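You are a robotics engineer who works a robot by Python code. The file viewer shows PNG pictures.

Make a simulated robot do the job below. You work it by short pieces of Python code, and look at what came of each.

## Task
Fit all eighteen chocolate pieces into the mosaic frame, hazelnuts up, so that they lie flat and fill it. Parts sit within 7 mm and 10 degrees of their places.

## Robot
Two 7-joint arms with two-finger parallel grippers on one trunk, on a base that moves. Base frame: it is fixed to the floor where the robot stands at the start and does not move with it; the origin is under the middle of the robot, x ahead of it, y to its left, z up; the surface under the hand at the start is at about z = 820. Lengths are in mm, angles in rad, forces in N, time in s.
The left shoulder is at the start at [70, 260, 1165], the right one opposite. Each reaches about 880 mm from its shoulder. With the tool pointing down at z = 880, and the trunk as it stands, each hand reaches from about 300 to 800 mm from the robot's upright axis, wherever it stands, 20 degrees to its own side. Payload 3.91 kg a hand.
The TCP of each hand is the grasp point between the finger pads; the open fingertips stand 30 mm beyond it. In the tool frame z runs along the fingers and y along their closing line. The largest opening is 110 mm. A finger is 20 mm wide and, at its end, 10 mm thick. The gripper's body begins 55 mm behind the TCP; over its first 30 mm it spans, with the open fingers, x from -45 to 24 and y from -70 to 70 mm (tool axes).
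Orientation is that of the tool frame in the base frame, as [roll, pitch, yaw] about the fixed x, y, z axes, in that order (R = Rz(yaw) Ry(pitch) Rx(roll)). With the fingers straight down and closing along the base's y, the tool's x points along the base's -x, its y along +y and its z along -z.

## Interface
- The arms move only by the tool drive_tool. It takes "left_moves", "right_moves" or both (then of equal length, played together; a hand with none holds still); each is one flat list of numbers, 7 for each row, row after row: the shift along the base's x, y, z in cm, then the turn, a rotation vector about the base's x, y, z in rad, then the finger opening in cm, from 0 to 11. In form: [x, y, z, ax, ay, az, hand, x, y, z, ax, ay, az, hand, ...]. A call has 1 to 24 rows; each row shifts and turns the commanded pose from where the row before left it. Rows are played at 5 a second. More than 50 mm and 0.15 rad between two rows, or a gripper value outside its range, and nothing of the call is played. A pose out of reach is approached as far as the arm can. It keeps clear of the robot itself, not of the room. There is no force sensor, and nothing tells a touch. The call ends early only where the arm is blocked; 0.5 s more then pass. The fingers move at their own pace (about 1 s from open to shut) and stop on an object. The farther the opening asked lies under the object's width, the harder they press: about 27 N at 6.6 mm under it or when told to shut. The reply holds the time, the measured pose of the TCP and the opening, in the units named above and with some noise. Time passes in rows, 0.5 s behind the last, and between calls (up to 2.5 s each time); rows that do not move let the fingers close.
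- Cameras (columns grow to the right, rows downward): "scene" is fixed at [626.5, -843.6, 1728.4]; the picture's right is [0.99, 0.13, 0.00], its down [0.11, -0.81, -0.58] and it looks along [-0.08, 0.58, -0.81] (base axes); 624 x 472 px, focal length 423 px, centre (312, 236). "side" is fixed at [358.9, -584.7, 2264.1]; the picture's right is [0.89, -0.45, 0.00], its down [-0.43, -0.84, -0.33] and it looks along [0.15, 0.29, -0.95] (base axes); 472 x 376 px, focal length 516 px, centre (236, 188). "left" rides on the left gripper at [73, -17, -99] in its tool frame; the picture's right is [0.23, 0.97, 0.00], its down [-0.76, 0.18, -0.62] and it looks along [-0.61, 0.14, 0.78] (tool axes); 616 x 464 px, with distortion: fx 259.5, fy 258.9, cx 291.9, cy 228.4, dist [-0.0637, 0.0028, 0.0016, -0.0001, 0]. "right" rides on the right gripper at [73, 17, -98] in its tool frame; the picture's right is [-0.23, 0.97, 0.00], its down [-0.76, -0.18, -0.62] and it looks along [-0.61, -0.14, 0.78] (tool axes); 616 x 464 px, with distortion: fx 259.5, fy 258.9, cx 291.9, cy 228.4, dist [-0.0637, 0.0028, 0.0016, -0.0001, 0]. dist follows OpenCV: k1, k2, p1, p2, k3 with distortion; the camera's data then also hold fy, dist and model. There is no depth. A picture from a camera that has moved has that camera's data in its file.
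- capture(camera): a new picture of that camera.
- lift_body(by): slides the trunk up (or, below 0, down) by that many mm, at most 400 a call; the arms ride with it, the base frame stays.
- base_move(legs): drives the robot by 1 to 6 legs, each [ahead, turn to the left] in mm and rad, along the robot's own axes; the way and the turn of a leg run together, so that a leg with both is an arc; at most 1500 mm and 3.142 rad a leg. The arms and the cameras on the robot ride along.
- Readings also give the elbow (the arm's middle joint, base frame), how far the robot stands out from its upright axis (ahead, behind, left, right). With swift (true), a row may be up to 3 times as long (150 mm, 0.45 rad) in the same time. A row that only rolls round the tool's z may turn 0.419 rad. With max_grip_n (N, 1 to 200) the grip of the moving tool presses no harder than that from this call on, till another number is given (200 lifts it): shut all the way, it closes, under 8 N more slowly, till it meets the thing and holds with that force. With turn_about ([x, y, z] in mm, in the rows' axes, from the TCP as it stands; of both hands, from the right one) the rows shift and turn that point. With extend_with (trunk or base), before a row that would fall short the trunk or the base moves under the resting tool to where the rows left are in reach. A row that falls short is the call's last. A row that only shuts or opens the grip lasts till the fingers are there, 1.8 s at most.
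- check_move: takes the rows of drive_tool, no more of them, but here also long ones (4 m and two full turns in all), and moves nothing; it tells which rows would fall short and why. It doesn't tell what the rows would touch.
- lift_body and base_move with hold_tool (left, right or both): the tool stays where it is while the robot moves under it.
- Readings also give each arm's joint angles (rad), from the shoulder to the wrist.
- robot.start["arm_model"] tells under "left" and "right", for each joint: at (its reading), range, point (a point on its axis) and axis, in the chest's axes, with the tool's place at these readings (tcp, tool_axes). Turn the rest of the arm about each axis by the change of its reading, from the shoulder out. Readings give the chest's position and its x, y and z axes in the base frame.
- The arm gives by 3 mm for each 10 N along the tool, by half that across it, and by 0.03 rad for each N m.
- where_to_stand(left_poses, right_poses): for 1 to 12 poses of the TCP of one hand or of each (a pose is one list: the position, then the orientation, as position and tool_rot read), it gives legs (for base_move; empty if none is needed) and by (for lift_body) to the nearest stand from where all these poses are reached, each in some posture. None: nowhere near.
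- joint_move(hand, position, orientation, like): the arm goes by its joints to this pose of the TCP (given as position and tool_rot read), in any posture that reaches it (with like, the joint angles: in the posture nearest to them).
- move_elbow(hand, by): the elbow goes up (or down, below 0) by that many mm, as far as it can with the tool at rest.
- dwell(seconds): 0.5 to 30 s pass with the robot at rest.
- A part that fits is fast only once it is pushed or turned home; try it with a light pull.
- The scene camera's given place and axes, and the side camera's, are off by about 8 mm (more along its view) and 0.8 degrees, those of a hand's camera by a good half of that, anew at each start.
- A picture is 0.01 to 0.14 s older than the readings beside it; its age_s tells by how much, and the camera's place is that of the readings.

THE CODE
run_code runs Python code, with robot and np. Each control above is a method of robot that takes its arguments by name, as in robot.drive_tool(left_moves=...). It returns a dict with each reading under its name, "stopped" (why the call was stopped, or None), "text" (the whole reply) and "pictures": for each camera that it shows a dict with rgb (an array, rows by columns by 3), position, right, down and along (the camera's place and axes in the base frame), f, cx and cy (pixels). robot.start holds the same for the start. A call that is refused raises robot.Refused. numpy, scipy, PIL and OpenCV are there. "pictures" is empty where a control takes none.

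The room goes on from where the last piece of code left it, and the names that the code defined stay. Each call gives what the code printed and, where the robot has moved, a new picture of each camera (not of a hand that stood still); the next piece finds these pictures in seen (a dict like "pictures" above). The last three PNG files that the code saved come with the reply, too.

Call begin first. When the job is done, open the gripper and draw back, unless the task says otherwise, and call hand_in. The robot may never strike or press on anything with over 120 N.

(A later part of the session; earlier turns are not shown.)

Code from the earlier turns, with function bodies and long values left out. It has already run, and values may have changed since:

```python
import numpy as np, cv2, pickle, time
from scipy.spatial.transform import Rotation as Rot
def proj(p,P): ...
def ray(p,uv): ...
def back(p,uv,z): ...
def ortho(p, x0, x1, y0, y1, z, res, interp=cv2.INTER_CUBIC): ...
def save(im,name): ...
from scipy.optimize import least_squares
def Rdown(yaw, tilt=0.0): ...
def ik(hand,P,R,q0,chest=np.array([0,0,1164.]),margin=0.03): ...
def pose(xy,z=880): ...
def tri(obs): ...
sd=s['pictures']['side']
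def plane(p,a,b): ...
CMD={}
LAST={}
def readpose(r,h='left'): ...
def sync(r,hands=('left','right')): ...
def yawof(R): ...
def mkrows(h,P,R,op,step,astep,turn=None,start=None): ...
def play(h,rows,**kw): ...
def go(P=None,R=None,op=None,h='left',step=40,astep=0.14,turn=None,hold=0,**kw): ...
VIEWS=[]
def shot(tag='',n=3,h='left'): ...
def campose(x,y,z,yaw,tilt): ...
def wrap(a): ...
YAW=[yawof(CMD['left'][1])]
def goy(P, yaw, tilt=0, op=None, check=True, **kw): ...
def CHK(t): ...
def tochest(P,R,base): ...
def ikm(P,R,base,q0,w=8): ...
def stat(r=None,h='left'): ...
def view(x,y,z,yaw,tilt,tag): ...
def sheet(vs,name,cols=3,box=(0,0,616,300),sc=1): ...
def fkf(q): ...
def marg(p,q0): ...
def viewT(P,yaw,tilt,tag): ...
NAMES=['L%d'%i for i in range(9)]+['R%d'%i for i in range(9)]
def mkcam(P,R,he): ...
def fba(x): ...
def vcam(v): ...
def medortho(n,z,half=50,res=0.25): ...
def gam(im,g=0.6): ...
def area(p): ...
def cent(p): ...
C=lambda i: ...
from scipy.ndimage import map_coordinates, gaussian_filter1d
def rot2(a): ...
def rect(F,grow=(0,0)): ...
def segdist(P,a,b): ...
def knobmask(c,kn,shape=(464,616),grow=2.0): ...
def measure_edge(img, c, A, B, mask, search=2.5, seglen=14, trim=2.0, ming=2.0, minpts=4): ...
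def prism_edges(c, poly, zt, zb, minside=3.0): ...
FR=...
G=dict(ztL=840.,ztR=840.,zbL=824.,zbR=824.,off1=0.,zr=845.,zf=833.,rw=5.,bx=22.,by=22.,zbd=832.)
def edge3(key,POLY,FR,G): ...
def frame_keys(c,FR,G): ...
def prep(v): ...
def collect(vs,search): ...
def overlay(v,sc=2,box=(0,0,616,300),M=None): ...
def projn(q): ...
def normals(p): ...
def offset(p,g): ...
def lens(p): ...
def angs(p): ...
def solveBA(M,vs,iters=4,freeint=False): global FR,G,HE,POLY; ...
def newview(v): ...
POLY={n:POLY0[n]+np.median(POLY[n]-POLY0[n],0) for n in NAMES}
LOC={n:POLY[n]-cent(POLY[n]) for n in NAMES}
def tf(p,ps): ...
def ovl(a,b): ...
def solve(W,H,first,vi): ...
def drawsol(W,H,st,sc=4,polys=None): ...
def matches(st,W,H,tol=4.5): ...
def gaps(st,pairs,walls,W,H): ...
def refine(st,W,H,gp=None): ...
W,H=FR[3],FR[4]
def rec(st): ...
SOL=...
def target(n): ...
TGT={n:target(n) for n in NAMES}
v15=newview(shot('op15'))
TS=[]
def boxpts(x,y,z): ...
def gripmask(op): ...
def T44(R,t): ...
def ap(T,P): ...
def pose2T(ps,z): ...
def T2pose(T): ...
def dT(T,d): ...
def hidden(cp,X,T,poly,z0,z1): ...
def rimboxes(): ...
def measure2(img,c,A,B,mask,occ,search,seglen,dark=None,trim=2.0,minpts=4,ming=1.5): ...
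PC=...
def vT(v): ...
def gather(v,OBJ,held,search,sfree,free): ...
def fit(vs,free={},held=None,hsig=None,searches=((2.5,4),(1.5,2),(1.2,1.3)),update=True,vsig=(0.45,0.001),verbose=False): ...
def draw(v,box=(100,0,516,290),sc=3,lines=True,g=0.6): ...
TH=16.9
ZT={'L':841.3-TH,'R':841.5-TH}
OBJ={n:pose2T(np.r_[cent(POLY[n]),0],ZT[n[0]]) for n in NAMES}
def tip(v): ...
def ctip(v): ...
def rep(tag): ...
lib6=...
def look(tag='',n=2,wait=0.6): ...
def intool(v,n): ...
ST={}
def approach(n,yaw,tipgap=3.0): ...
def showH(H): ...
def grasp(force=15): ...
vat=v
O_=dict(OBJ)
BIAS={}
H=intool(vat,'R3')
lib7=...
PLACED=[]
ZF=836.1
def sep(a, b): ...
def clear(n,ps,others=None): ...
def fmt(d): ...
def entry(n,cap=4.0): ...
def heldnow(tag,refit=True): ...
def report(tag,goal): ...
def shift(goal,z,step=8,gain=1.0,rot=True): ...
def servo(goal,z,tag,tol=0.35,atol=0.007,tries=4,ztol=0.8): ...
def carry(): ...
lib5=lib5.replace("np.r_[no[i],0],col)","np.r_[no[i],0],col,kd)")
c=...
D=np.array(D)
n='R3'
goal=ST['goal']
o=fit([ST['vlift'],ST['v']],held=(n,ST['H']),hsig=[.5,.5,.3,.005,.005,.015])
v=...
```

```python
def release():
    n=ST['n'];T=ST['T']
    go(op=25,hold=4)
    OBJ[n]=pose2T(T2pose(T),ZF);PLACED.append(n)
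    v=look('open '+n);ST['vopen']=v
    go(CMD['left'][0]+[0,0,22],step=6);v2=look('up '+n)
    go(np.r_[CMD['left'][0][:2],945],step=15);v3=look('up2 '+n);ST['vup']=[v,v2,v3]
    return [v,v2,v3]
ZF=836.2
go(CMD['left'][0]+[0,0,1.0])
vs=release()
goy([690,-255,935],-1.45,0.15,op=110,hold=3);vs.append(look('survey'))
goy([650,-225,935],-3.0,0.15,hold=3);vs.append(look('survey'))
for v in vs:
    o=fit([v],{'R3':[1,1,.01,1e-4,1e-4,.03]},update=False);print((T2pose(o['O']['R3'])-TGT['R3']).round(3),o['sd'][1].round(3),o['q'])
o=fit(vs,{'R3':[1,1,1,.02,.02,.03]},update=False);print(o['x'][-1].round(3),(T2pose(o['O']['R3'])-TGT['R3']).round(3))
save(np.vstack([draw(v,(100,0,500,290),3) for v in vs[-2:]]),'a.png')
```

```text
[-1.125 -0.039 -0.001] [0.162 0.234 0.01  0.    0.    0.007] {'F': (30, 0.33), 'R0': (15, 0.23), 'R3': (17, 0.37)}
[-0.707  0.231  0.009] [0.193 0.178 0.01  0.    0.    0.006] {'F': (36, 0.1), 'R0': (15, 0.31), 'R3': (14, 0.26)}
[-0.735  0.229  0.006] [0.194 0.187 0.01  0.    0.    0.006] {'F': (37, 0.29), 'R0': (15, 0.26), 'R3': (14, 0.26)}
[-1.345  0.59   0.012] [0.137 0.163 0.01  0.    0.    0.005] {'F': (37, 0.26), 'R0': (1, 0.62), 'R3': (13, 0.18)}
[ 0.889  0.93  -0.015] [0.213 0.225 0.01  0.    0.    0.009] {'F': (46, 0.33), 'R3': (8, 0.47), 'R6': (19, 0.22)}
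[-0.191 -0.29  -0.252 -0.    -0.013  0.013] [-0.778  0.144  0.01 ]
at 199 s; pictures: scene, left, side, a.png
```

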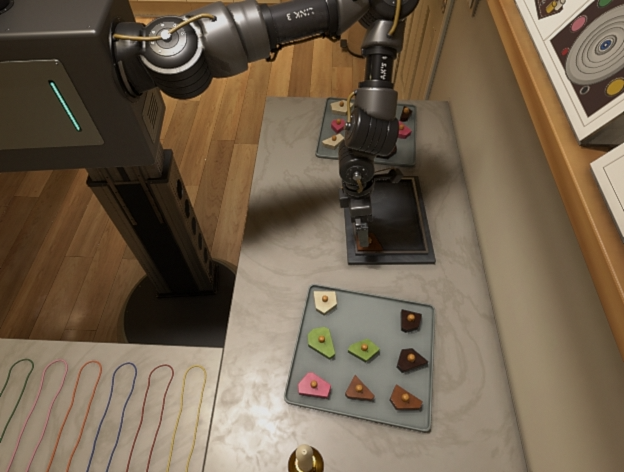

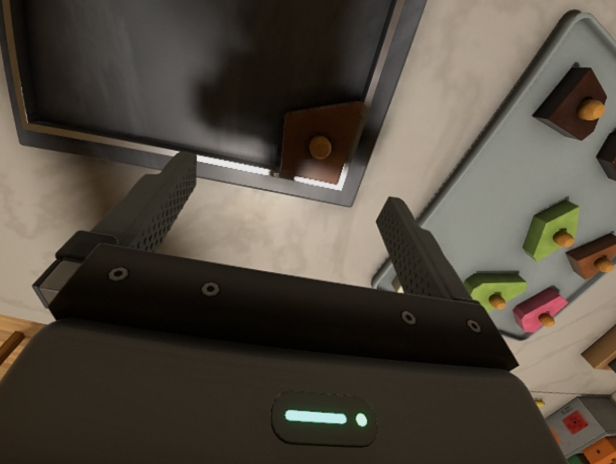

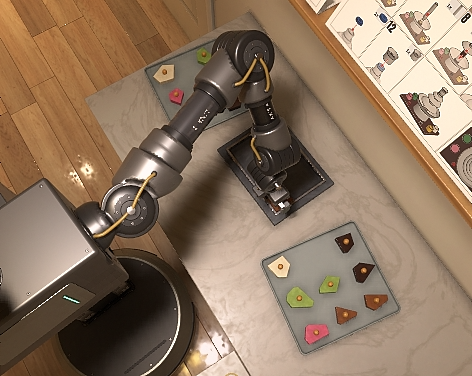

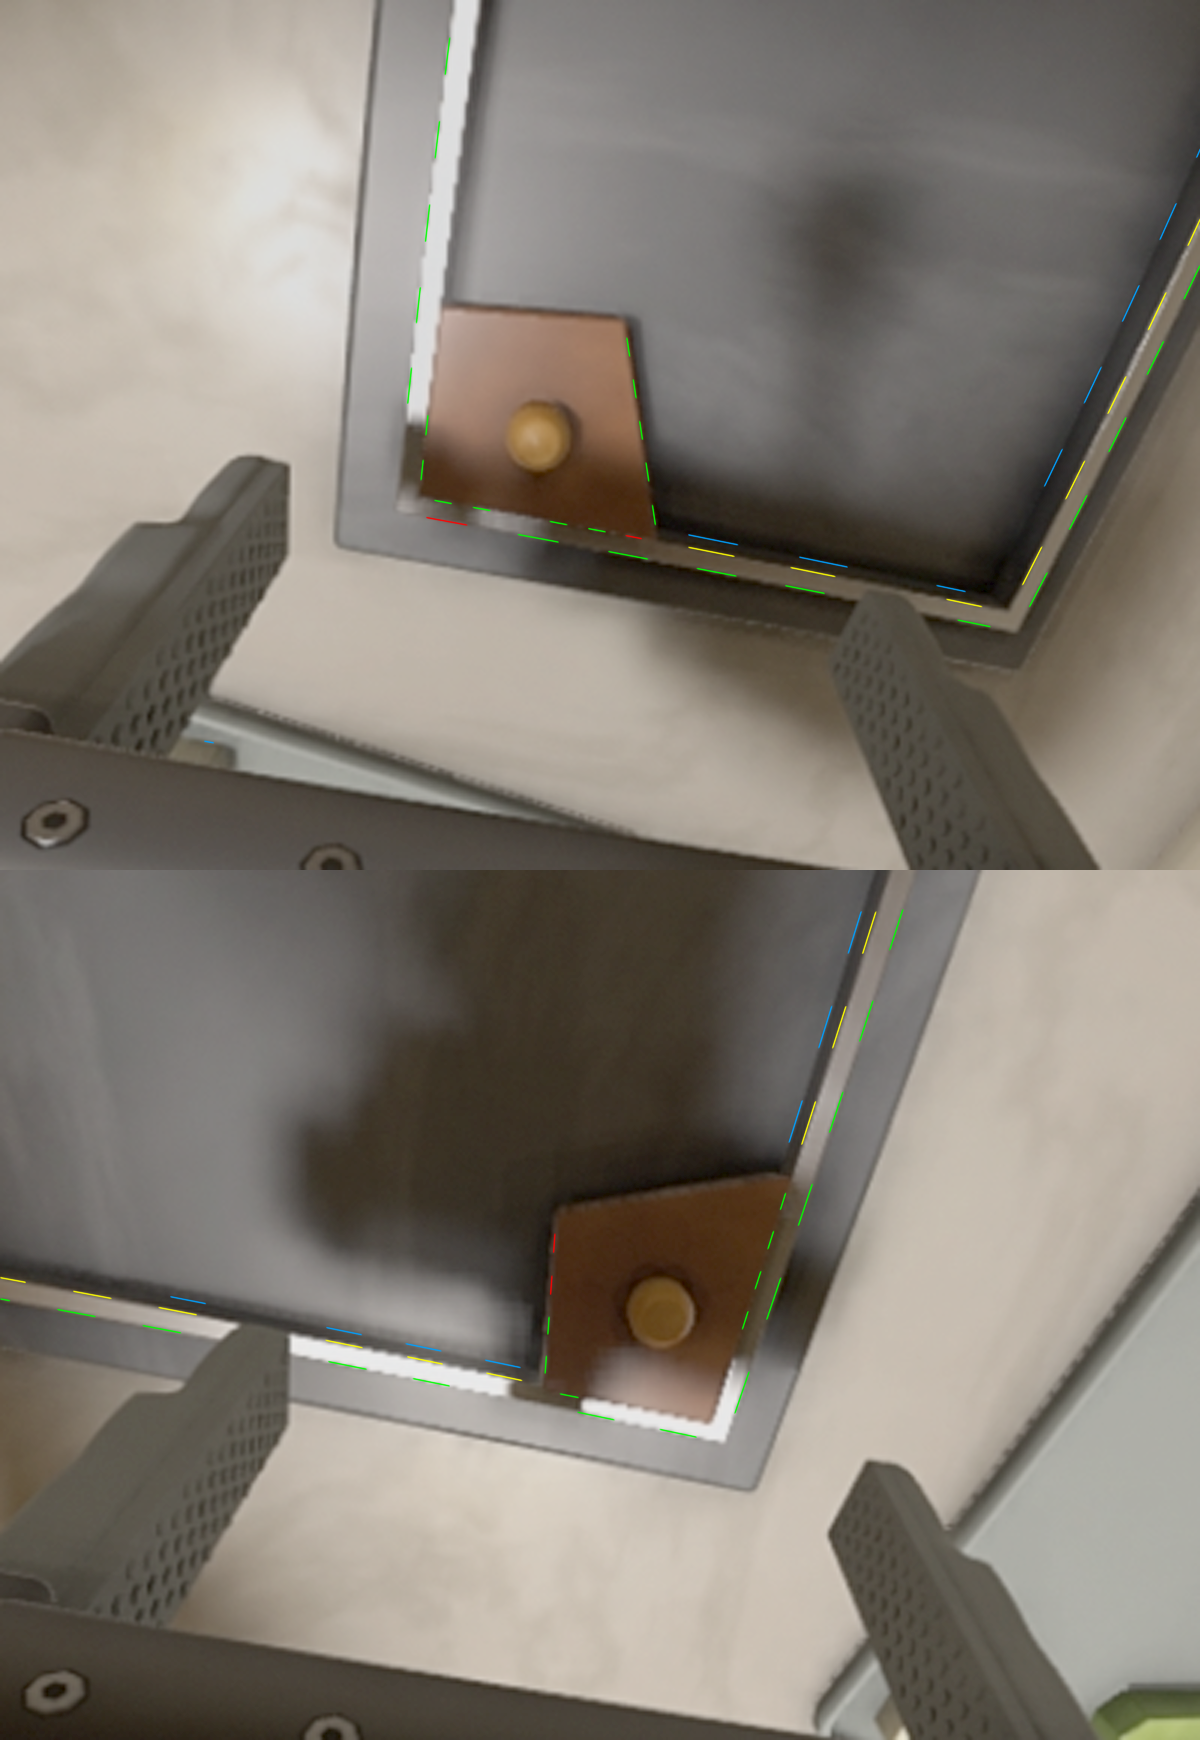

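```python
OBJ['R3']=pose2T(T2pose(o['O']['R3']),ZF)
FV=[v for v in VIEWS[1:4]+VIEWS[25:36]+[v15]+TS[:1]+TS[-2:]+[VIEWS[48],VIEWS[57],VIEWS[58]]]
for v in FV: fit([v],free={}) if False else None
for gm in (0.8,1.4,2.2):
    D=[]
    for v in FV:
        c=vcam(v);img=(255*(v['f32']/255)**gm).astype(np.float32);mask=gripmask(v['op'])
        for i in range(4):
            e=[]
            for key in (('in',i,0),('out',i,0)):
                A,B=edge3(key,{},FR,G);d=(B-A)/np.linalg.norm(B-A);no=np.array([d[1],-d[0],0])*(1 if key[0]=='out' else -1)
                for X,uv,nr,st,o_,ln in measure2(img,c,A,B,mask,[],2.0,20,(no,np.ones(3),1),ming=0.3):
                    sg=np.sign((proj(c,X+no)-proj(c,X))@nr);u=proj(c,X-no*2.7).round().astype(int);br=v['rgb'][np.clip(u[1],0,463),np.clip(u[0],0,615)].mean()
                    tn=(c['position']-X)@no/(c['position'][2]-X[2])
                    D.append((br,o_*sg,tn,key[0]=='in',np.linalg.norm(proj(c,X+no)-proj(c,X))))
    D=np.array(D)
    for lab,kk in (('hidden',D[:,2]<0),('thin',(D[:,2]>0)&(D[:,2]<0.2)),('seen',D[:,2]>0.2)):
        print(gm,lab,' '.join('%d: %.2f±%.2f(%d)'%(a,np.median(D[k,1]),D[k,1].std(),k.sum()) for a,b in ((0,50),(50,80),(80,120),(120,170),(170,256)) for k in [kk&(D[:,0]>a)&(D[:,0]<=b)] if k.sum()>3))
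# board edge
for z in (833,834,835,836):
  D=[]
  for v in FV:
    c=vcam(v);img=prep(v);mask=gripmask(v['op']);G_=dict(G,bx=22.7,by=22.7,zbd=z)
    rb=[(np.eye(4),offset(b,0.7),G['zf'],G['zr']+.5) for b in rimboxes()]
    for i in range(4):
        A,B=edge3(('bd',i,0),{},FR,G_);d=(B-A)/np.linalg.norm(B-A);no=np.array([d[1],-d[0],0])
        if (c['position']-A)@no>0: continue
        for X,uv,nr,st,o_,ln in measure2(img,c,A,B,mask,rb,3.0,20,(-no,np.ones(3),1),ming=3):
            D.append((i,(c['position']-X)@no/(c['position'][2]-X[2]),(back(c,uv,z)-X)@no))
  D=np.array(D);o=least_squares(lambda x:x[D[:,0].astype(int)]+x[4]*D[:,1]-D[:,2],np.zeros(5),loss='cauchy',f_scale=.2);print(z,o.x.round(2),1.48*np.median(np.abs(o.fun)),len(D))
```

```text
0.8 hidden 0: 0.18±0.37(55) 50: 0.10±0.37(227) 80: -0.04±0.19(110) 120: -0.12±0.18(40) 170: -0.13±0.28(129)
0.8 thin 0: 0.39±0.33(27) 50: -0.03±0.34(17) 80: -0.39±0.30(16) 120: -0.44±0.11(18) 170: -0.37±0.10(70)
0.8 seen 0: -0.07±0.31(15) 50: 0.07±0.22(200) 80: 0.07±0.21(89) 120: -0.06±0.18(21) 170: -0.16±0.18(60)
1.4 hidden 0: -0.01±0.33(55) 50: -0.01±0.35(227) 80: -0.09±0.20(110) 120: -0.21±0.19(40) 170: -0.20±0.27(129)
1.4 thin 0: 0.18±0.41(28) 50: -0.09±0.35(17) 80: -0.45±0.32(16) 120: -0.57±0.14(18) 170: -0.50±0.13(70)
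1.4 seen 0: -0.23±0.30(15) 50: -0.07±0.22(200) 80: -0.05±0.22(89) 120: -0.21±0.21(21) 170: -0.33±0.17(60)
2.2 hidden 0: -0.17±0.31(55) 50: -0.14±0.33(227) 80: -0.17±0.21(110) 120: -0.33±0.20(40) 170: -0.28±0.27(129)
2.2 thin 0: 0.11±0.31(28) 50: -0.18±0.37(17) 80: -0.50±0.36(16) 120: -0.75±0.16(18) 170: -0.65±0.16(70)
2.2 seen 0: -0.37±0.29(15) 50: -0.19±0.23(200) 80: -0.16±0.24(89) 120: -0.32±0.24(21) 170: -0.49±0.17(60)
833 [ 1.63  0.73  1.67  1.53 -0.91] 0.19347546780269886 523
834 [1.61 0.73 1.67 1.52 0.09] 0.1979351476776603 542
835 [1.62 0.73 1.66 1.52 1.09] 0.19906888486066673 518
836 [1.61 0.72 1.65 1.51 2.07] 0.19782877975697138 517
at 199 s; pictures: none, as the robot has not moved
```

```python
lib8=r'''
KP=np.array([7.8,9.8,7.6,15.3])
def knobpts(kp):
    z=np.linspace(0.3,kp[3],24);r=kp[0]*np.sqrt(np.clip(1-((z-kp[2])/kp[1])**2,0.02,1));a=np.arange(48)*np.pi/24
    return np.stack([r[:,None]*np.cos(a),r[:,None]*np.sin(a),np.repeat(z[:,None],48,1)+TH],-1).reshape(-1,3)
KPTS=knobpts(KP);KDIR=np.c_[np.cos(np.arange(12)*np.pi/6),np.sin(np.arange(12)*np.pi/6)]
def measure_knob(img,c,T,mask,occ,search,ming=3):
    q=(ap(T,np.array([0,0,TH+8.]))-c['position'])@c['R']
    if q[2]<20 or np.hypot(q[0],q[1])>1.5*q[2]: return []
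    X=ap(T,KPTS);uv=proj(c,X);idx=(uv@KDIR.T).argmax(0);out=[];W=search+2;offs=np.arange(-W,W+.01,0.25);H,Wd=mask.shape
    rad=((uv@KDIR.T).max(0)-(uv@KDIR.T).min(0)).mean()/2
    hid=np.zeros(12,bool)
    for o_ in occ: hid|=hidden(c['position'],X[idx],*o_)
    for k,i in enumerate(idx):
        u=uv[i];n=KDIR[k];t=np.array([-n[1],n[0]])
        if hid[k] or not(W+3<u[0]<Wd-W-4 and W+3<u[1]<H-W-4): continue
        if any(mask[int(round(p[1])),int(round(p[0]))] for p in (u,u+2*n,u+2*t,u-2*t)): continue
        ss=np.arange(-2,2.1);S=u+ss[:,None,None]*t+(offs[None,:,None]-ss[:,None,None]**2/2/rad)*n
        prof=cv2.remap(img,S[...,0].astype(np.float32),S[...,1].astype(np.float32),cv2.INTER_CUBIC).mean(0)
        m=np.linalg.norm(gaussian_filter1d(prof,2.0,axis=0,order=1,mode='nearest')*4,axis=1)
        pk=[j for j in range(1,len(m)-1) if abs(offs[j])<=search and m[j]>=m[j-1] and m[j]>m[j+1] and m[j]>ming]
        if not pk: continue
        j=max(pk,key=lambda j:m[j]**0.7*np.exp(-0.5*(offs[j]/search/0.8)**2));o=offs[j]+0.25*0.5*(m[j-1]-m[j+1])/(m[j-1]-2*m[j]+m[j+1])
        out.append((KPTS[i],u+o*n,n,m[j],o,6))
    return out
'''
open('lib8.py','w').write(lib8); exec(lib8)
for it in range(3):
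    KM=[]
    for v in VIEWS[4:59]:
        c=vcam(v)
        for n in NAMES:
            if np.linalg.norm(O_[n][:2,3]-c['position'][:2])>200: continue
            m=measure_knob(prep(v),c,O_[n],gripmask(v['op']),[],2.0)
            if m: KM.append((c,n,m))
    def fk_(x,dxy=None):
        P=knobpts(x[:4]);return np.concatenate([((proj(c,ap(O_[n],P))@np.array([a[2] for a in m]).T).max(0)-np.array([a[1]@a[2] for a in m])) for c,n,m in KM])
    o=least_squares(fk_,KP,loss='cauchy',f_scale=0.3,diff_step=1e-3,max_nfev=8);KP=o.x;KPTS=knobpts(KP);print(KP.round(2),1.48*np.median(np.abs(o.fun)),len(o.fun))
nm=np.array([n for c,n,m in KM for a in m])
for n in NAMES:
    L=[(c,m) for c,n_,m in KM if n_==n]
    f=lambda d:np.concatenate([((proj(c,ap(O_[n],KPTS)+[*d,0])@np.array([a[2] for a in m]).T).max(0)-np.array([a[1]@a[2] for a in m])) for c,m in L])
    q=least_squares(f,[0.01,0.01],loss='cauchy',f_scale=0.3)
    print(n,PC[n],q.x.round(2),round(1.48*np.median(np.abs(q.fun)),2),round(np.median(q.fun),2),len(q.fun))
```

```text
[ 7.6  10.32  7.07 15.28] 0.45062600064348546 2735
[ 7.6  10.36  7.02 15.29] 0.4428485048463756 2750
[ 7.6  10.37  7.02 15.29] 0.44368103869756964 2749
L0 w [0.08 0.14] 0.27 0.09 98
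L1 p [-0.02  0.08] 0.31 0.12 132
L2 w [0.04 0.18] 0.26 0.09 105
L3 g [0.02 0.05] 0.4 -0.05 177
L4 b [0.24 0.23] 0.42 0.0 217
L5 w [0.06 0.09] 0.31 0.08 146
L6 d [0.08 0.5 ] 0.33 -0.17 142
L7 p [-0.15  0.17] 0.38 -0.03 173
L8 d [0.18 0.23] 0.33 -0.13 162
R0 w [0.09 0.01] 0.33 0.19 97
R1 g [ 0.14 -0.14] 0.33 0.02 182
R2 p [0.08 0.04] 0.37 0.01 106
R3 b [ 0.07 -0.06] 0.46 -0.05 190
R4 g [ 0.07 -0.1 ] 0.41 0.06 205
R5 b [0.23 0.04] 0.45 -0.05 167
R6 d [0.31 0.17] 0.37 -0.09 169
R7 d [0.5 0. ] 0.49 -0.26 166
R8 b [0.15 0.01] 0.41 -0.09 115
at 199 s; pictures: none, as the robot has not moved
```

```python
lib5=lib5.replace("for i,kd in prism_edges(cl,p,TH,0):","""ko=[o_ for o_ in oc if o_[0] is not T]
        for X,uv,nr,st,o,ln in measure_knob(img,c,T,mask,ko,sfree if n in free else search): out.append((n,3,X,uv,nr,st,o,ln,1.0))
        E=prism_edges(cl,p,TH,0);thin=[i for i in range(len(p)) if i not in [e[0] for e in E]] if PC[n]!='d' else []
        for i,kd in E+[(i,1) for i in thin]:""")
lib5=lib5.replace("2.0 if (kd==1 and PC[n]=='d') else 1.4 if (kd==1 and PC[n]=='b') else 1.0","1.8 if i in thin else 2.0 if (kd==1 and PC[n]=='d') else 1.2 if (kd==1 and PC[n]=='b') else 1.0")
lib5=lib5.replace("(0.3,0.4,0.45)[m[1]]","(0.3,0.35,0.45,0.33)[m[1]]").replace("(0,160,255)][m[1]]","(0,160,255),(255,255,255)][m[1]]")
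lib5=lib5.replace("for key in frame_keys(c,FR,G):","""for i in range(4):
            A,B=edge3(('bd',i,0),{},FR,dict(G,bx=23.43 if i==1 else 24.25,by=24.33,zbd=833.9));d=(B-A)/np.linalg.norm(B-A);no=np.array([d[1],-d[0],0])
            if (cp-A)@no>0: continue
            for X,uv,nr,st,o,ln in measure2(img,c,A,B,mask,oc+[(np.eye(4),offset(b,1.0),G['zf'],G['zr']+.5) for b in rimboxes()],search,30,(-no,np.ones(3),1),ming=3):
                out.append(('F',0,X,uv,nr,st,o,ln,2.0 if i==1 else 1.0))
        FK=frame_keys(c,FR,G);fthin=[(a,i,1) for a in('in','out') for i in range(4) if not any(k[:2]==(a,i) for k in FK)]
        for key in FK+fthin:""")
lib5=lib5.replace("1.3 if key[2]==2 else 1.0","1.5 if (key[2]==2 or key in fthin) else 1.0")
lib5=lib5.replace("if col is not None and kd<2: dark","if col is not None and kd==1: dark")
open('lib5.py','w').write(lib5); exec(lib5)
for v in vs:
    o=fit([v],{'R3':[1,1,.01,1e-4,1e-4,.03]},update=False);print((T2pose(o['O']['R3'])-TGT['R3']).round(3),o['sd'][1].round(3),o['q'])
o=fit(vs,{'R3':[1,1,1,.02,.02,.03]},update=False);print(o['x'][-1].round(3),(T2pose(o['O']['R3'])-TGT['R3']).round(3))
for v in [v for v in VIEWS if v['tag']=='down R3']:
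    o=fit([v],held=('R3',ST['H']),hsig=[.5,.5,.3,.006,.006,.015],update=False) if False else None
    OB_=OBJ.pop('R3');o=fit([v],held=('R3',ST['H']),hsig=[.5,.5,.3,.006,.006,.015]);OBJ['R3']=OB_
    print((T2pose(vT(v)@ST['H'])-TGT['R3']).round(3),(T2pose(vT(v)@o['held'][1])-TGT['R3']).round(3),o['sd'][0].round(2))
save(np.vstack([draw(v,(100,0,500,290),3) for v in vs[-2:]]),'a.png')
```

```text
[-0.97   0.16   0.007] [0.113 0.176 0.01  0.    0.    0.005] {'F': (46, 0.32), 'R0': (27, 0.31), 'R3': (31, 0.46)}
[-0.867  0.201  0.007] [0.118 0.149 0.01  0.    0.    0.005] {'F': (60, 0.23), 'R0': (26, 0.38), 'R3': (30, 0.39)}
[-0.848  0.196  0.005] [0.131 0.151 0.01  0.    0.    0.006] {'F': (62, 0.31), 'R0': (27, 0.37), 'R3': (29, 0.35)}
[-1.174  0.316  0.012] [0.107 0.126 0.01  0.    0.    0.004] {'F': (60, 0.26), 'R0': (1, 0.32), 'R3': (31, 0.31)}
[-0.875  0.18   0.012] [0.119 0.115 0.01  0.    0.    0.005] {'F': (64, 0.27), 'R3': (27, 0.4), 'R6': (31, 0.26)}
[-0.155  0.291  0.303  0.009 -0.003  0.   ] [-0.934  0.435  0.01 ]
[-0.82   0.105 -0.003] [-1.312 -0.014 -0.007] [0.06 0.15 0.09 0.   0.   0.  ]
[-0.651 -0.072 -0.003] [-1.036 -0.219 -0.008] [0.06 0.15 0.09 0.   0.   0.  ]
[-0.632  1.07  -0.003] [-0.944  0.94  -0.008] [0.06 0.16 0.09 0.   0.   0.  ]
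[-0.691  0.519 -0.003] [-1.049  0.383 -0.008] [0.06 0.16 0.09 0.   0.   0.  ]
at 199 s; pictures: a.png
```

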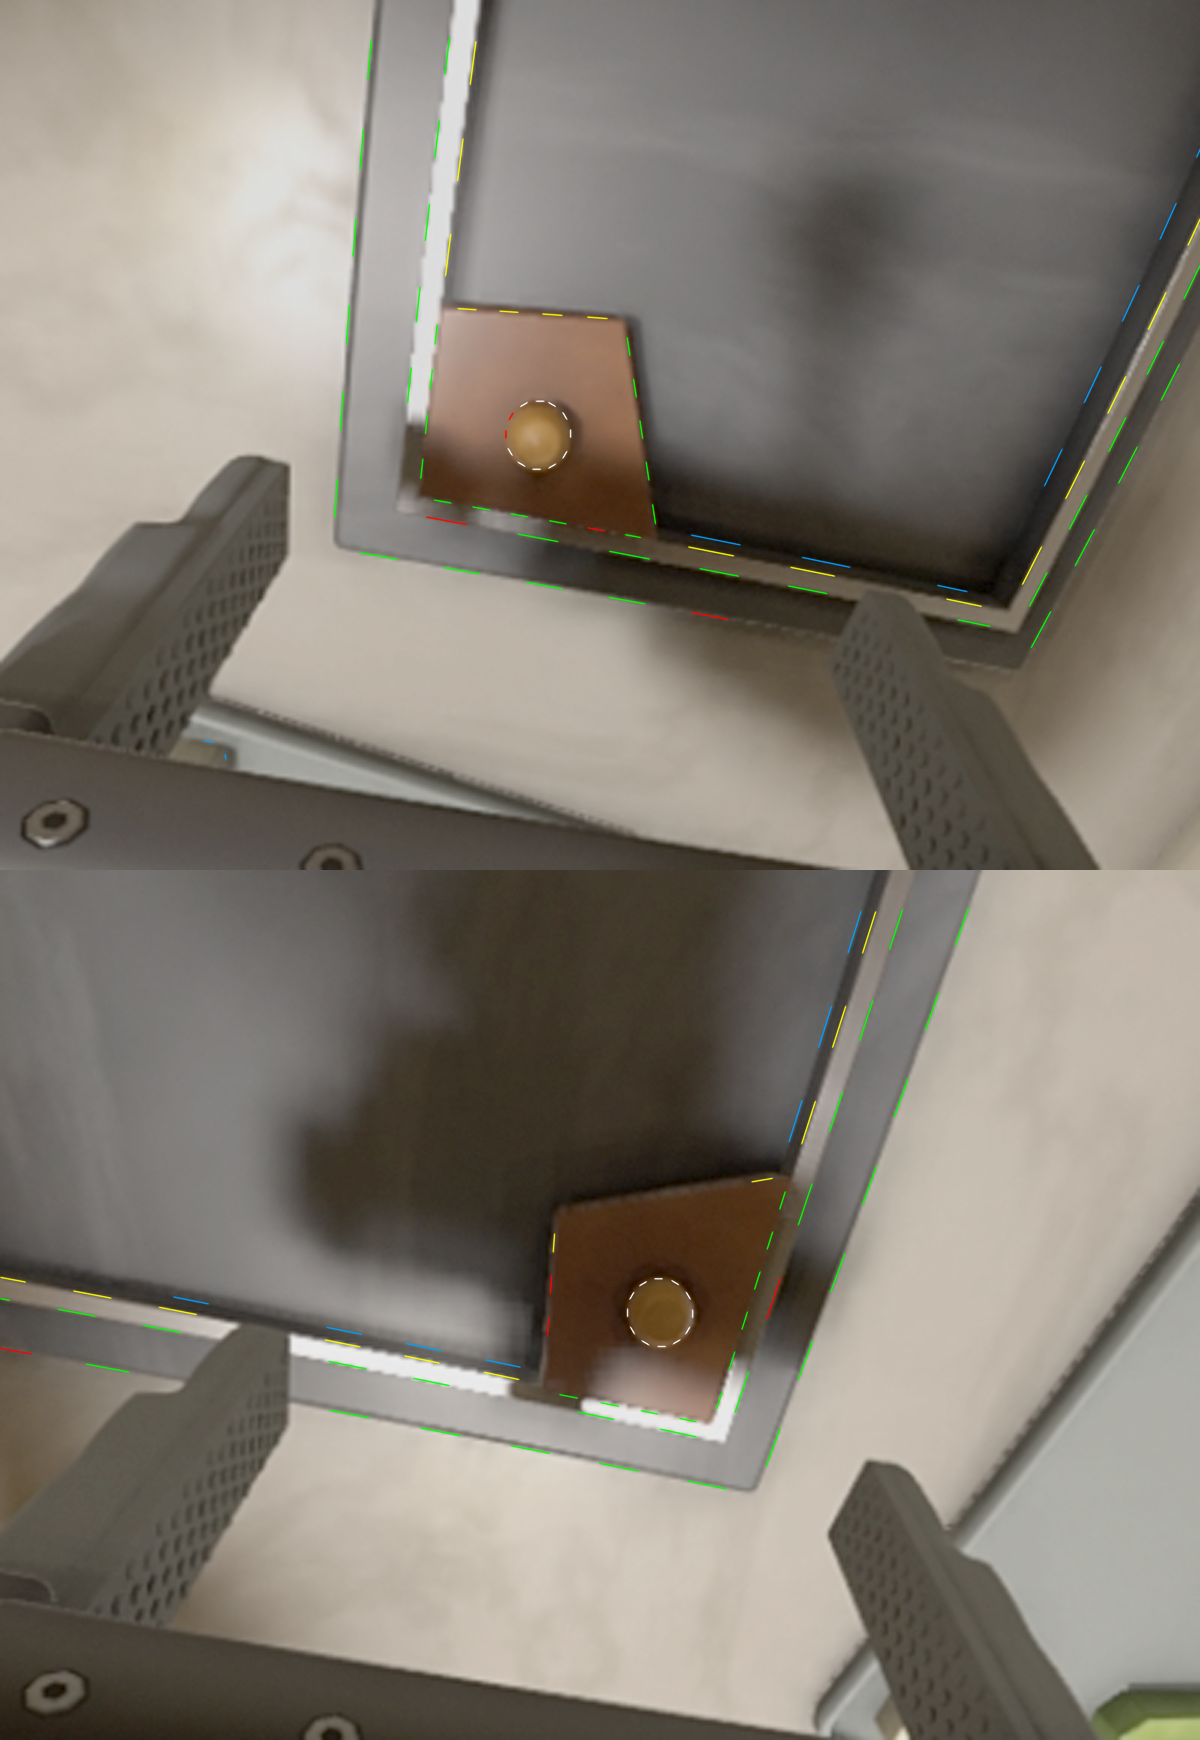

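```python
o=fit(vs,{'R3':[1,1,.01,1e-4,1e-4,.03]})
lib9=r'''
NOM={n:target(n) for n in NAMES}
PAIRS,WALLS,_=matches(SOL,W,H_FR)
G10,G20,L1_,L2_=gaps(SOL,PAIRS,WALLS,W,H_FR)
def topuzzle(ps): return np.r_[-(ps[:2]-FR[:2])@rot2(FR[2])+[W/2,H_FR/2],ps[2]-np.pi-FR[2]]
def replan(n,snug=0.3):
    rem=[m for m in NAMES if m not in PLACED];fx={m:topuzzle(T2pose(OBJ[m])) for m in PLACED}
    s1=np.repeat([(a==n and b in PLACED)or(b==n and a in PLACED) for a,i,b,j in PAIRS],2);s2=np.repeat([a==n for a,i,k,w in WALLS],2)
    if len(rem)==1: snug=0
    x0=np.concatenate([NOM[m] for m in rem])
    def f(x):
        g1,g2,_,_=gaps({**fx,**{m:topuzzle(p) for m,p in zip(rem,x.reshape(-1,3))}},PAIRS,WALLS,W,H_FR)
        return np.r_[(g1-G10+snug*s1)*np.minimum(L1_/30,1)*(1+s1),(g2-G20+snug*s2)*np.minimum(L2_/30,1)*(1+s2),(x-x0)*np.tile([.3,.3,10],len(rem))]
    o=least_squares(f,x0,method='lm')
    for m,p in zip(rem,o.x.reshape(-1,3)): TGT[m]=p.copy()
    print('target-nominal',(TGT[n]-NOM[n]).round(3),fmt(clear(n,TGT[n])))
def fetch(n,placeyaw):
    replan(n)
    approach(n,placeyaw-NOM[n][2],tipgap=2.8);grasp(15)
    assert 12<ST['vlift']['op']<17
    o=fit([ST['vshut'],ST['vlift']],held=(n,ST['H0']),hsig=[.6,.6,.3,.005,.005,.03]);ST['H']=o['held'][1];print('in hand',showH(ST['H']),o['x'][-1].round(3),o['sd'][-1].round(3))
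    ST['turn']=NOM[n][2]
    return carry()
def insert():
    n=ST['n'];goal=ST['goal']
    for z in (850.5,845,839):
        shift(goal,z,step=3,gain=0.7);v,T=heldnow('in');report('in',goal)
        if T[2,3]>z+1.6 or np.abs(ST['dH'][:3]).max()>0.9 or np.abs(ST['dH'][3:]).max()>0.03: raise RuntimeError('held up on the way down')
    shift(TGT[n],837.6,step=2)
    for k in range(7):
        v,T=heldnow('set');e=report('set',TGT[n])
        if np.abs(ST['dH'][:3]).max()>1.0 or np.abs(ST['dH'][3:]).max()>0.035: raise RuntimeError('the piece moved in the hand')
        if np.linalg.norm(e[:2])<0.3+0.05*k and abs(e[2])<0.008 and T[2,3]<837.1: return True
        shift(TGT[n],836.5 if T[2,3]>837.1 else 836.7 if T[2,3]<836.4 else None,gain=0.7)
    return T[2,3]<837.3 and np.linalg.norm(e[:2])<0.9
def finish(show=True):
    n=ST['n'];vs=release()
    nb=[m for m in PLACED if m!=n and m in clear(n,T2pose(OBJ[n]))];before={m:T2pose(OBJ[m]) for m in nb+[n]}
    o=fit(vs,{n:[1,1,1,.02,.02,.03]},update=False);print('lying: dz %.2f tilt'%o['x'][-1][2],o['x'][-1][3:5].round(3))
    o=fit(vs,{n:[1,1,.01,1e-4,1e-4,.03],**{m:[.15,.15,.01,1e-4,1e-4,.004] for m in nb}})
    for m in [n]+nb: print(m,'moved',(T2pose(OBJ[m])-before[m]).round(3),'off nominal',(T2pose(OBJ[m])-NOM[m]).round(3),o['q'].get(m))
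    print('gaps',fmt(clear(n,T2pose(OBJ[n]))))
    pickle.dump(dict(OBJ=OBJ,PLACED=PLACED),open('state.pkl','wb'))
    if show: save(draw(vs[1],(100,0,500,290),3),'c.png')
'''
H_FR=FR[4];W=FR[3]
lib6=lib6.replace("ST['vat']=v;ST['H']=intool(v,n)","ST['vat']=v;ST['H0']=intool(v,n);ST['H']=intool(v,n)");exec(lib6)
open('lib9.py','w').write(lib9); exec(lib9)
print(fetch('R0',-1.3))
save(draw(ST['v'],(100,0,500,290),3),'a.png')
```

```text
Traceback (most recent call last):
  File "code43", line 50, in <module>
    open('lib9.py','w').write(lib9); exec(lib9)
                                     ~~~~^^^^^^
  File "code31", line 4, in target
    ps=SOL[n];l=-(ps[:2]-[W/2,H/2]);return np.r_[FR[:2]+rot2(FR[2])@l,wrap(ps[2]+np.pi+FR[2])]
                  ~~~~~~^~~~~~~~~~
ValueError: setting an array element with a sequence. The requested array has an inhomogeneous shape after 1 dimensions. The detected shape was (2,) + inhomogeneous part.
at 199 s; pictures: none, as the robot has not moved
```

```python
def target(n):
    ps=SOL[n];l=-(ps[:2]-[FR[3]/2,FR[4]/2]);return np.r_[FR[:2]+rot2(FR[2])@l,wrap(ps[2]+np.pi+FR[2])]
lib9=lib9.replace('W,H_FR','FR[3],FR[4]').replace('[W/2,H_FR/2]','[FR[3]/2,FR[4]/2]')
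open('lib9.py','w').write(lib9); exec(lib9)
print(len(PAIRS),len(WALLS))
print(fetch('R0',-1.3))
save(draw(ST['v'],(100,0,500,290),3),'a.png')
```

```text
38 16
target-nominal [-0.311  0.066  0.003] x-:0.9 R3:1.2
pre err [0.56 0.98 0.16] piece moved [0.1  0.01] (29, 0.59)
nut foot in tool [ 0.17  0.26 33.24] (25, 0.44)
shut: op 13.8 foot [-0.03  0.62 33.09] tilt [0.009 0.005] (16, 0.27)
lifted: op 13.8 foot [ 0.1   0.48 32.56] tilt [0.026 0.008] (15, 0.38) sd [0.259 0.328 0.471 0.017 0.01  0.008] bottom z 837.1
in hand foot [-0.08  0.62 33.08] tilt [0.006 0.002] [-0.344  0.348 -0.158  0.001 -0.005  0.025] [0.144 0.138 0.258 0.005 0.004 0.006]
entry offset [ 2.952  4.363 -0.004] x-:4.5 R3:4.5
high   err -0.13 -2.19  0.03deg z 880.4 tilt [0.002 0.004] | dH [-0.2  -0.26 -0.  ] [-0.001  0.     0.004] | sd [0.1  0.22] q (2, 0.4)| x-:4.1 R3:2.5
in hand [-0.107 -0.044 -0.095  0.    -0.002  0.005] (17, 0.42)
hover  err -0.04 -0.28 -0.25deg z 855.7 tilt [0.001 0.006] | dH [-0.31 -0.07 -0.07] [ 0.     0.    -0.002] | sd [0.08 0.24] q (7, 0.71)| x-:4.3 R3:4.2
True
at 216 s; pictures: scene, left, side, a.png
```

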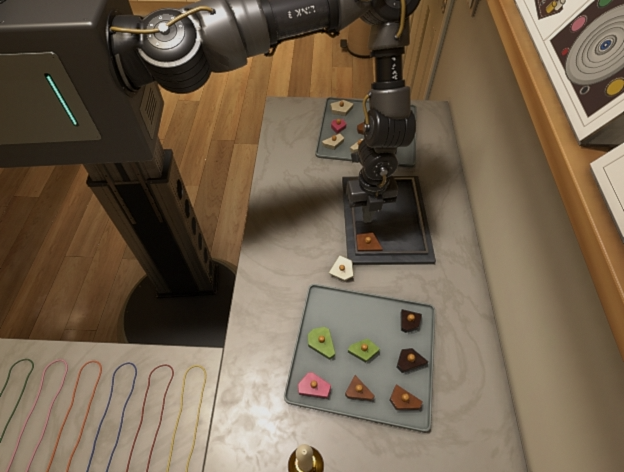

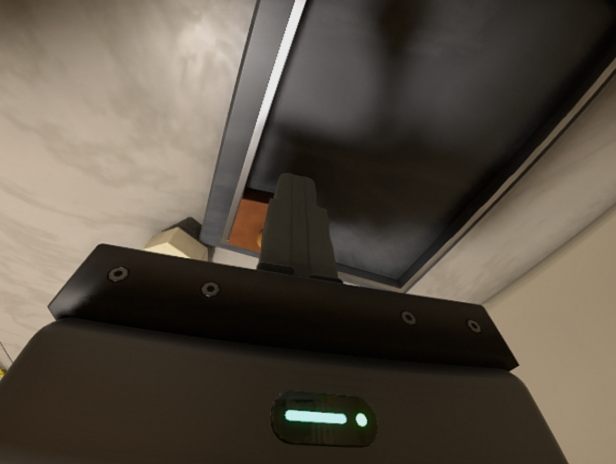

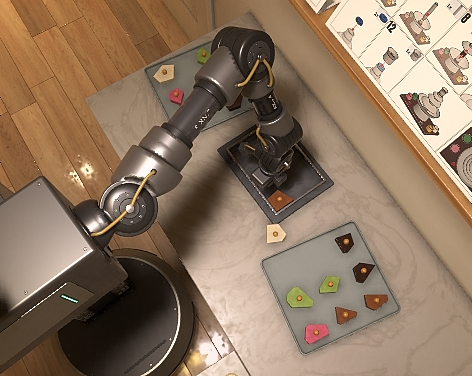

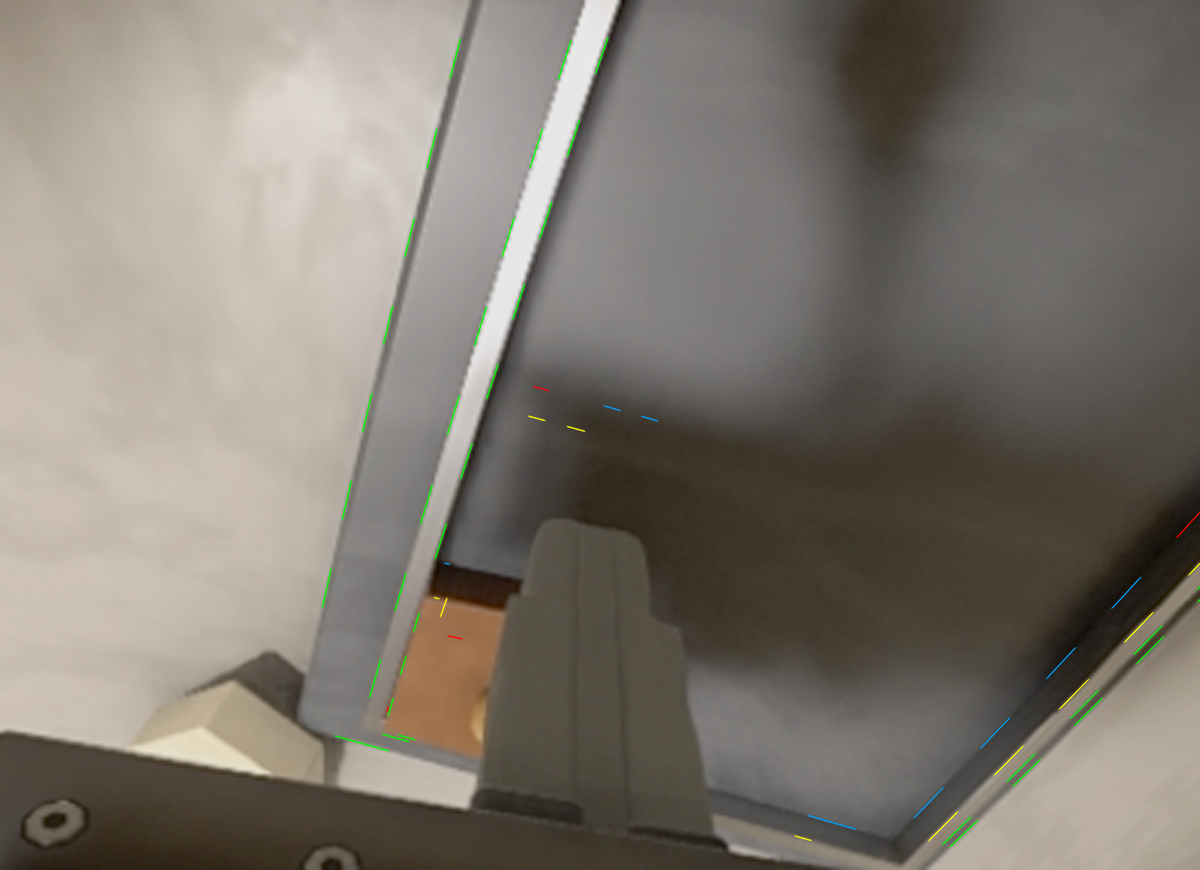

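```python
for v in VIEWS[-7:]: print(v['id'],v['tag'],v['op'],v['tP'],v['q'])
save(np.vstack([np.hstack([draw(v,(220,100,370,250),4,lines=False) for v in (ST['vat'],ST['vshut'],ST['vlift'])]),np.hstack([draw(v,(220,100,370,250),4,lines=False) for v in [v for v in VIEWS if v['tag'] in('at R3','shut R3','lift R3')]])]),'a.png')
print(LAST['r']['text'])
```

```text
93 survey 110.0 [ 650.2 -225.   934.8] [ 1.14   1.948 -1.981  2.187 -0.787 -0.442  0.019]
94 pre R0 32.0 [ 586.2 -409.6  897.2] [ 1.096  1.426 -1.761  2.047 -0.993 -0.349  0.565]
95 at R0 32.0 [ 587.3 -408.8  875. ] [ 1.045  1.386 -1.799  1.984 -0.899 -0.367  0.525]
96 shut R0 13.8 [ 588.4 -409.6  874.7] [ 1.045  1.388 -1.798  1.984 -0.899 -0.365  0.525]
97 lift R0 13.8 [ 587.2 -406.5  885.7] [ 1.065  1.407 -1.782  2.016 -0.937 -0.361  0.545]
98 high R0 0.1 [ 666.6 -186.7  931.5] [ 1.122  1.991 -2.058  2.007 -0.672 -0.166  1.541]
99 hover R0 0.1 [ 666.6 -185.3  905.8] [ 1.138  1.937 -2.162  1.958 -0.579 -0.176  1.529]
clock: 216.4
left_position: [666.6, -185.3, 905.8]
left_tool_rot: [3.142, -0.003, 1.861]
left_opening: 0.1
left_joint angles: [1.138, 1.937, -2.162, 1.958, -0.579, -0.176, 1.529]
left_elbow: [639.3, -61.3, 1369.2]
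right_position: [-197.2, -759.2, 1270.2]
right_tool_rot: [3.141, -0.003, 1.776]
right_opening: 110.1
right_joint angles: [2.354, 0.756, -2.08, 1.913, -1.456, 0.536, 2.615]
right_elbow: [-389.9, -612.0, 1535.5]
trunk travel left (down, up): [-849.0, 91.0]
robot x, y, heading: [38.4, -228.1, -1.363]
stands out: [526.0, 284.0, 687.0, 579.0]
chest position: [39.2, -225.8, 1337.4]
chest axes: [[0.2046, -0.9788, -0.0001], [0.9788, 0.2046, -0.0002], [0.0002, -0.0001, 1.0]]
at 216 s; pictures: a.png
```

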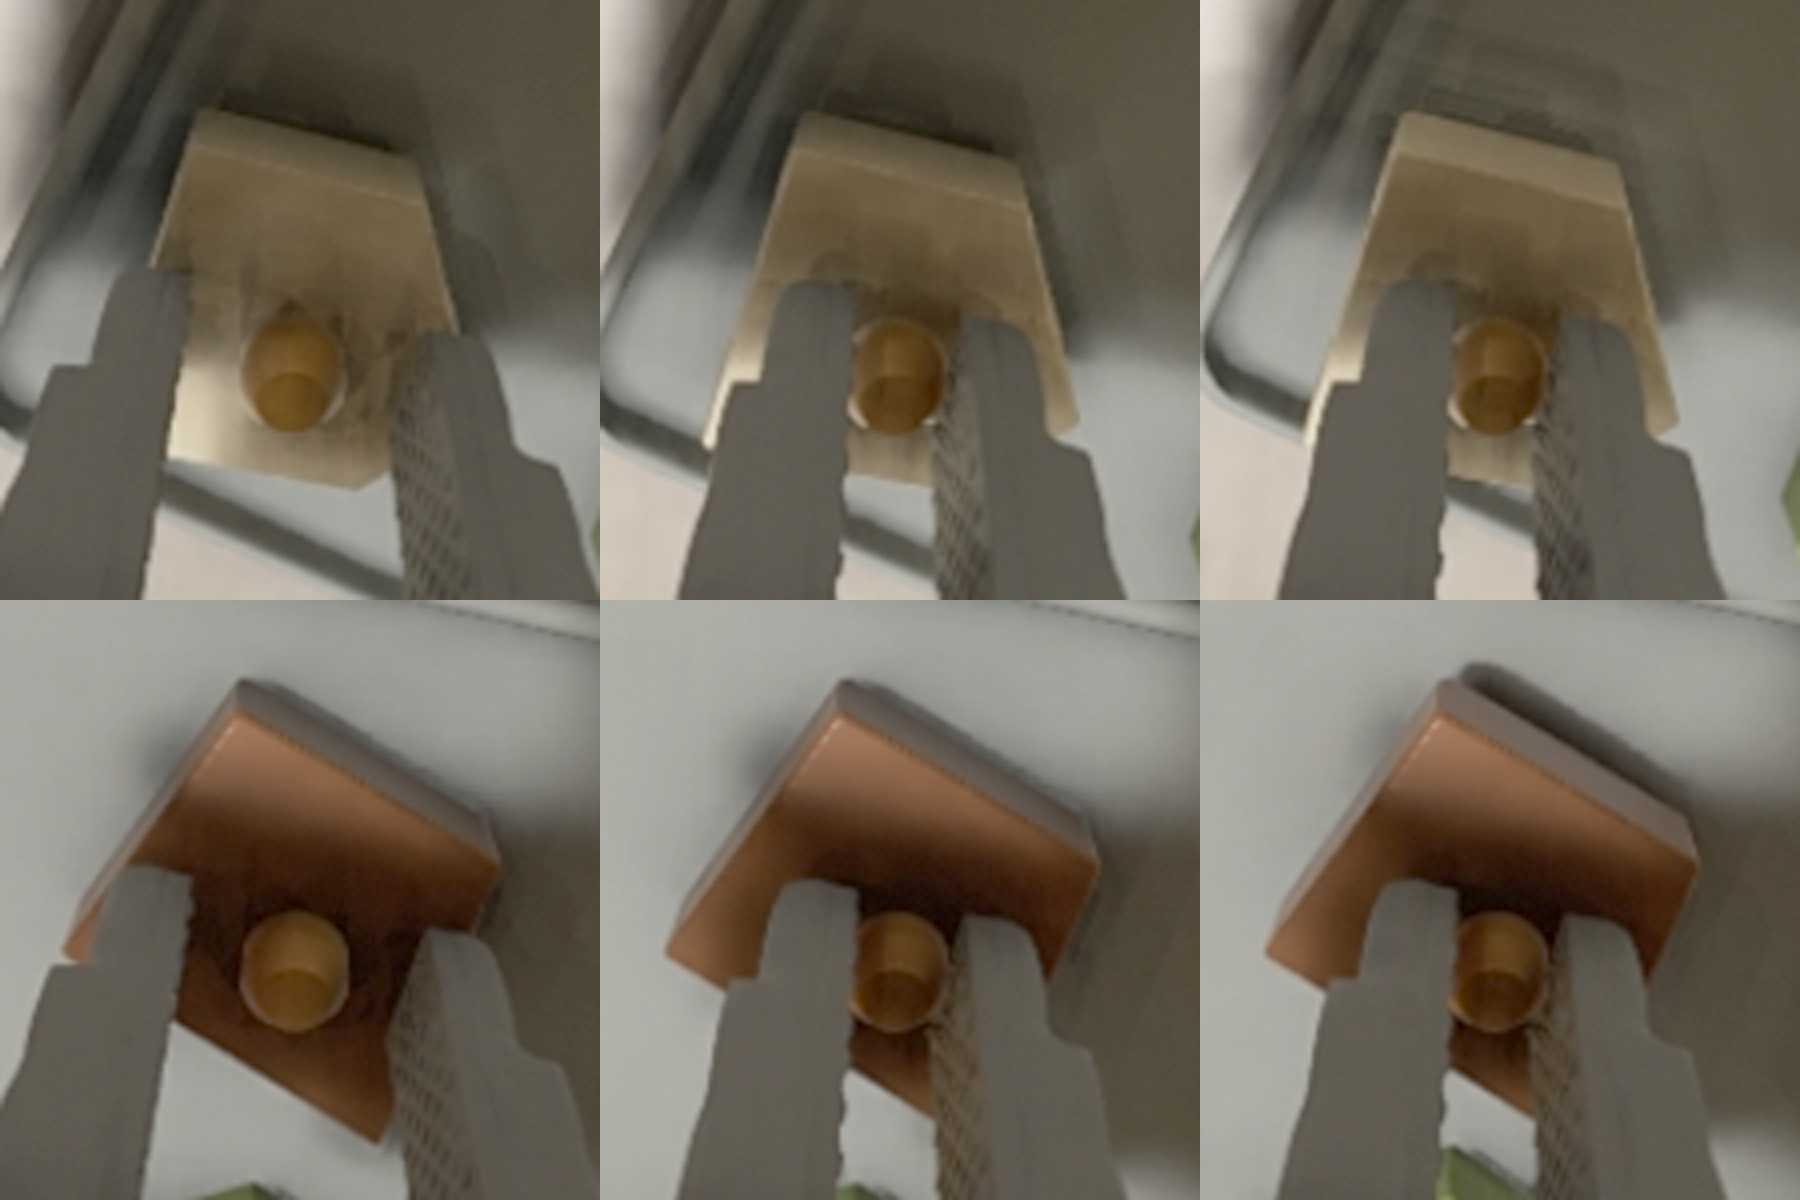

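```python
print(back(sd,np.array([275.,233]),850),back(sd,np.array([280.,266.5]),850))
go(np.r_[CMD['left'][0][:2],945],op=110)
vs=[]
goy([630,-350,935],-1.45,0.15,hold=3);vs.append(look('R0 fallen'))
goy([660,-340,935],-0.7,0.15,hold=3);vs.append(look('R0 fallen'))
goy([600,-330,935],-2.6,0.15,hold=3);vs.append(look('R0 fallen'))
B=(560,680,-390,-270)
save(np.hstack([gam(ortho(vcam(v),*B,837.5,0.25),.7) for v in vs]),'a.png')
sheet(vs,'b.png')
```

```text
[ 617.63689892 -319.12126214  850.        ] [ 584.75902419 -408.64199873  850.        ]
at 226 s; pictures: scene, left, side, a.png, b.png
```

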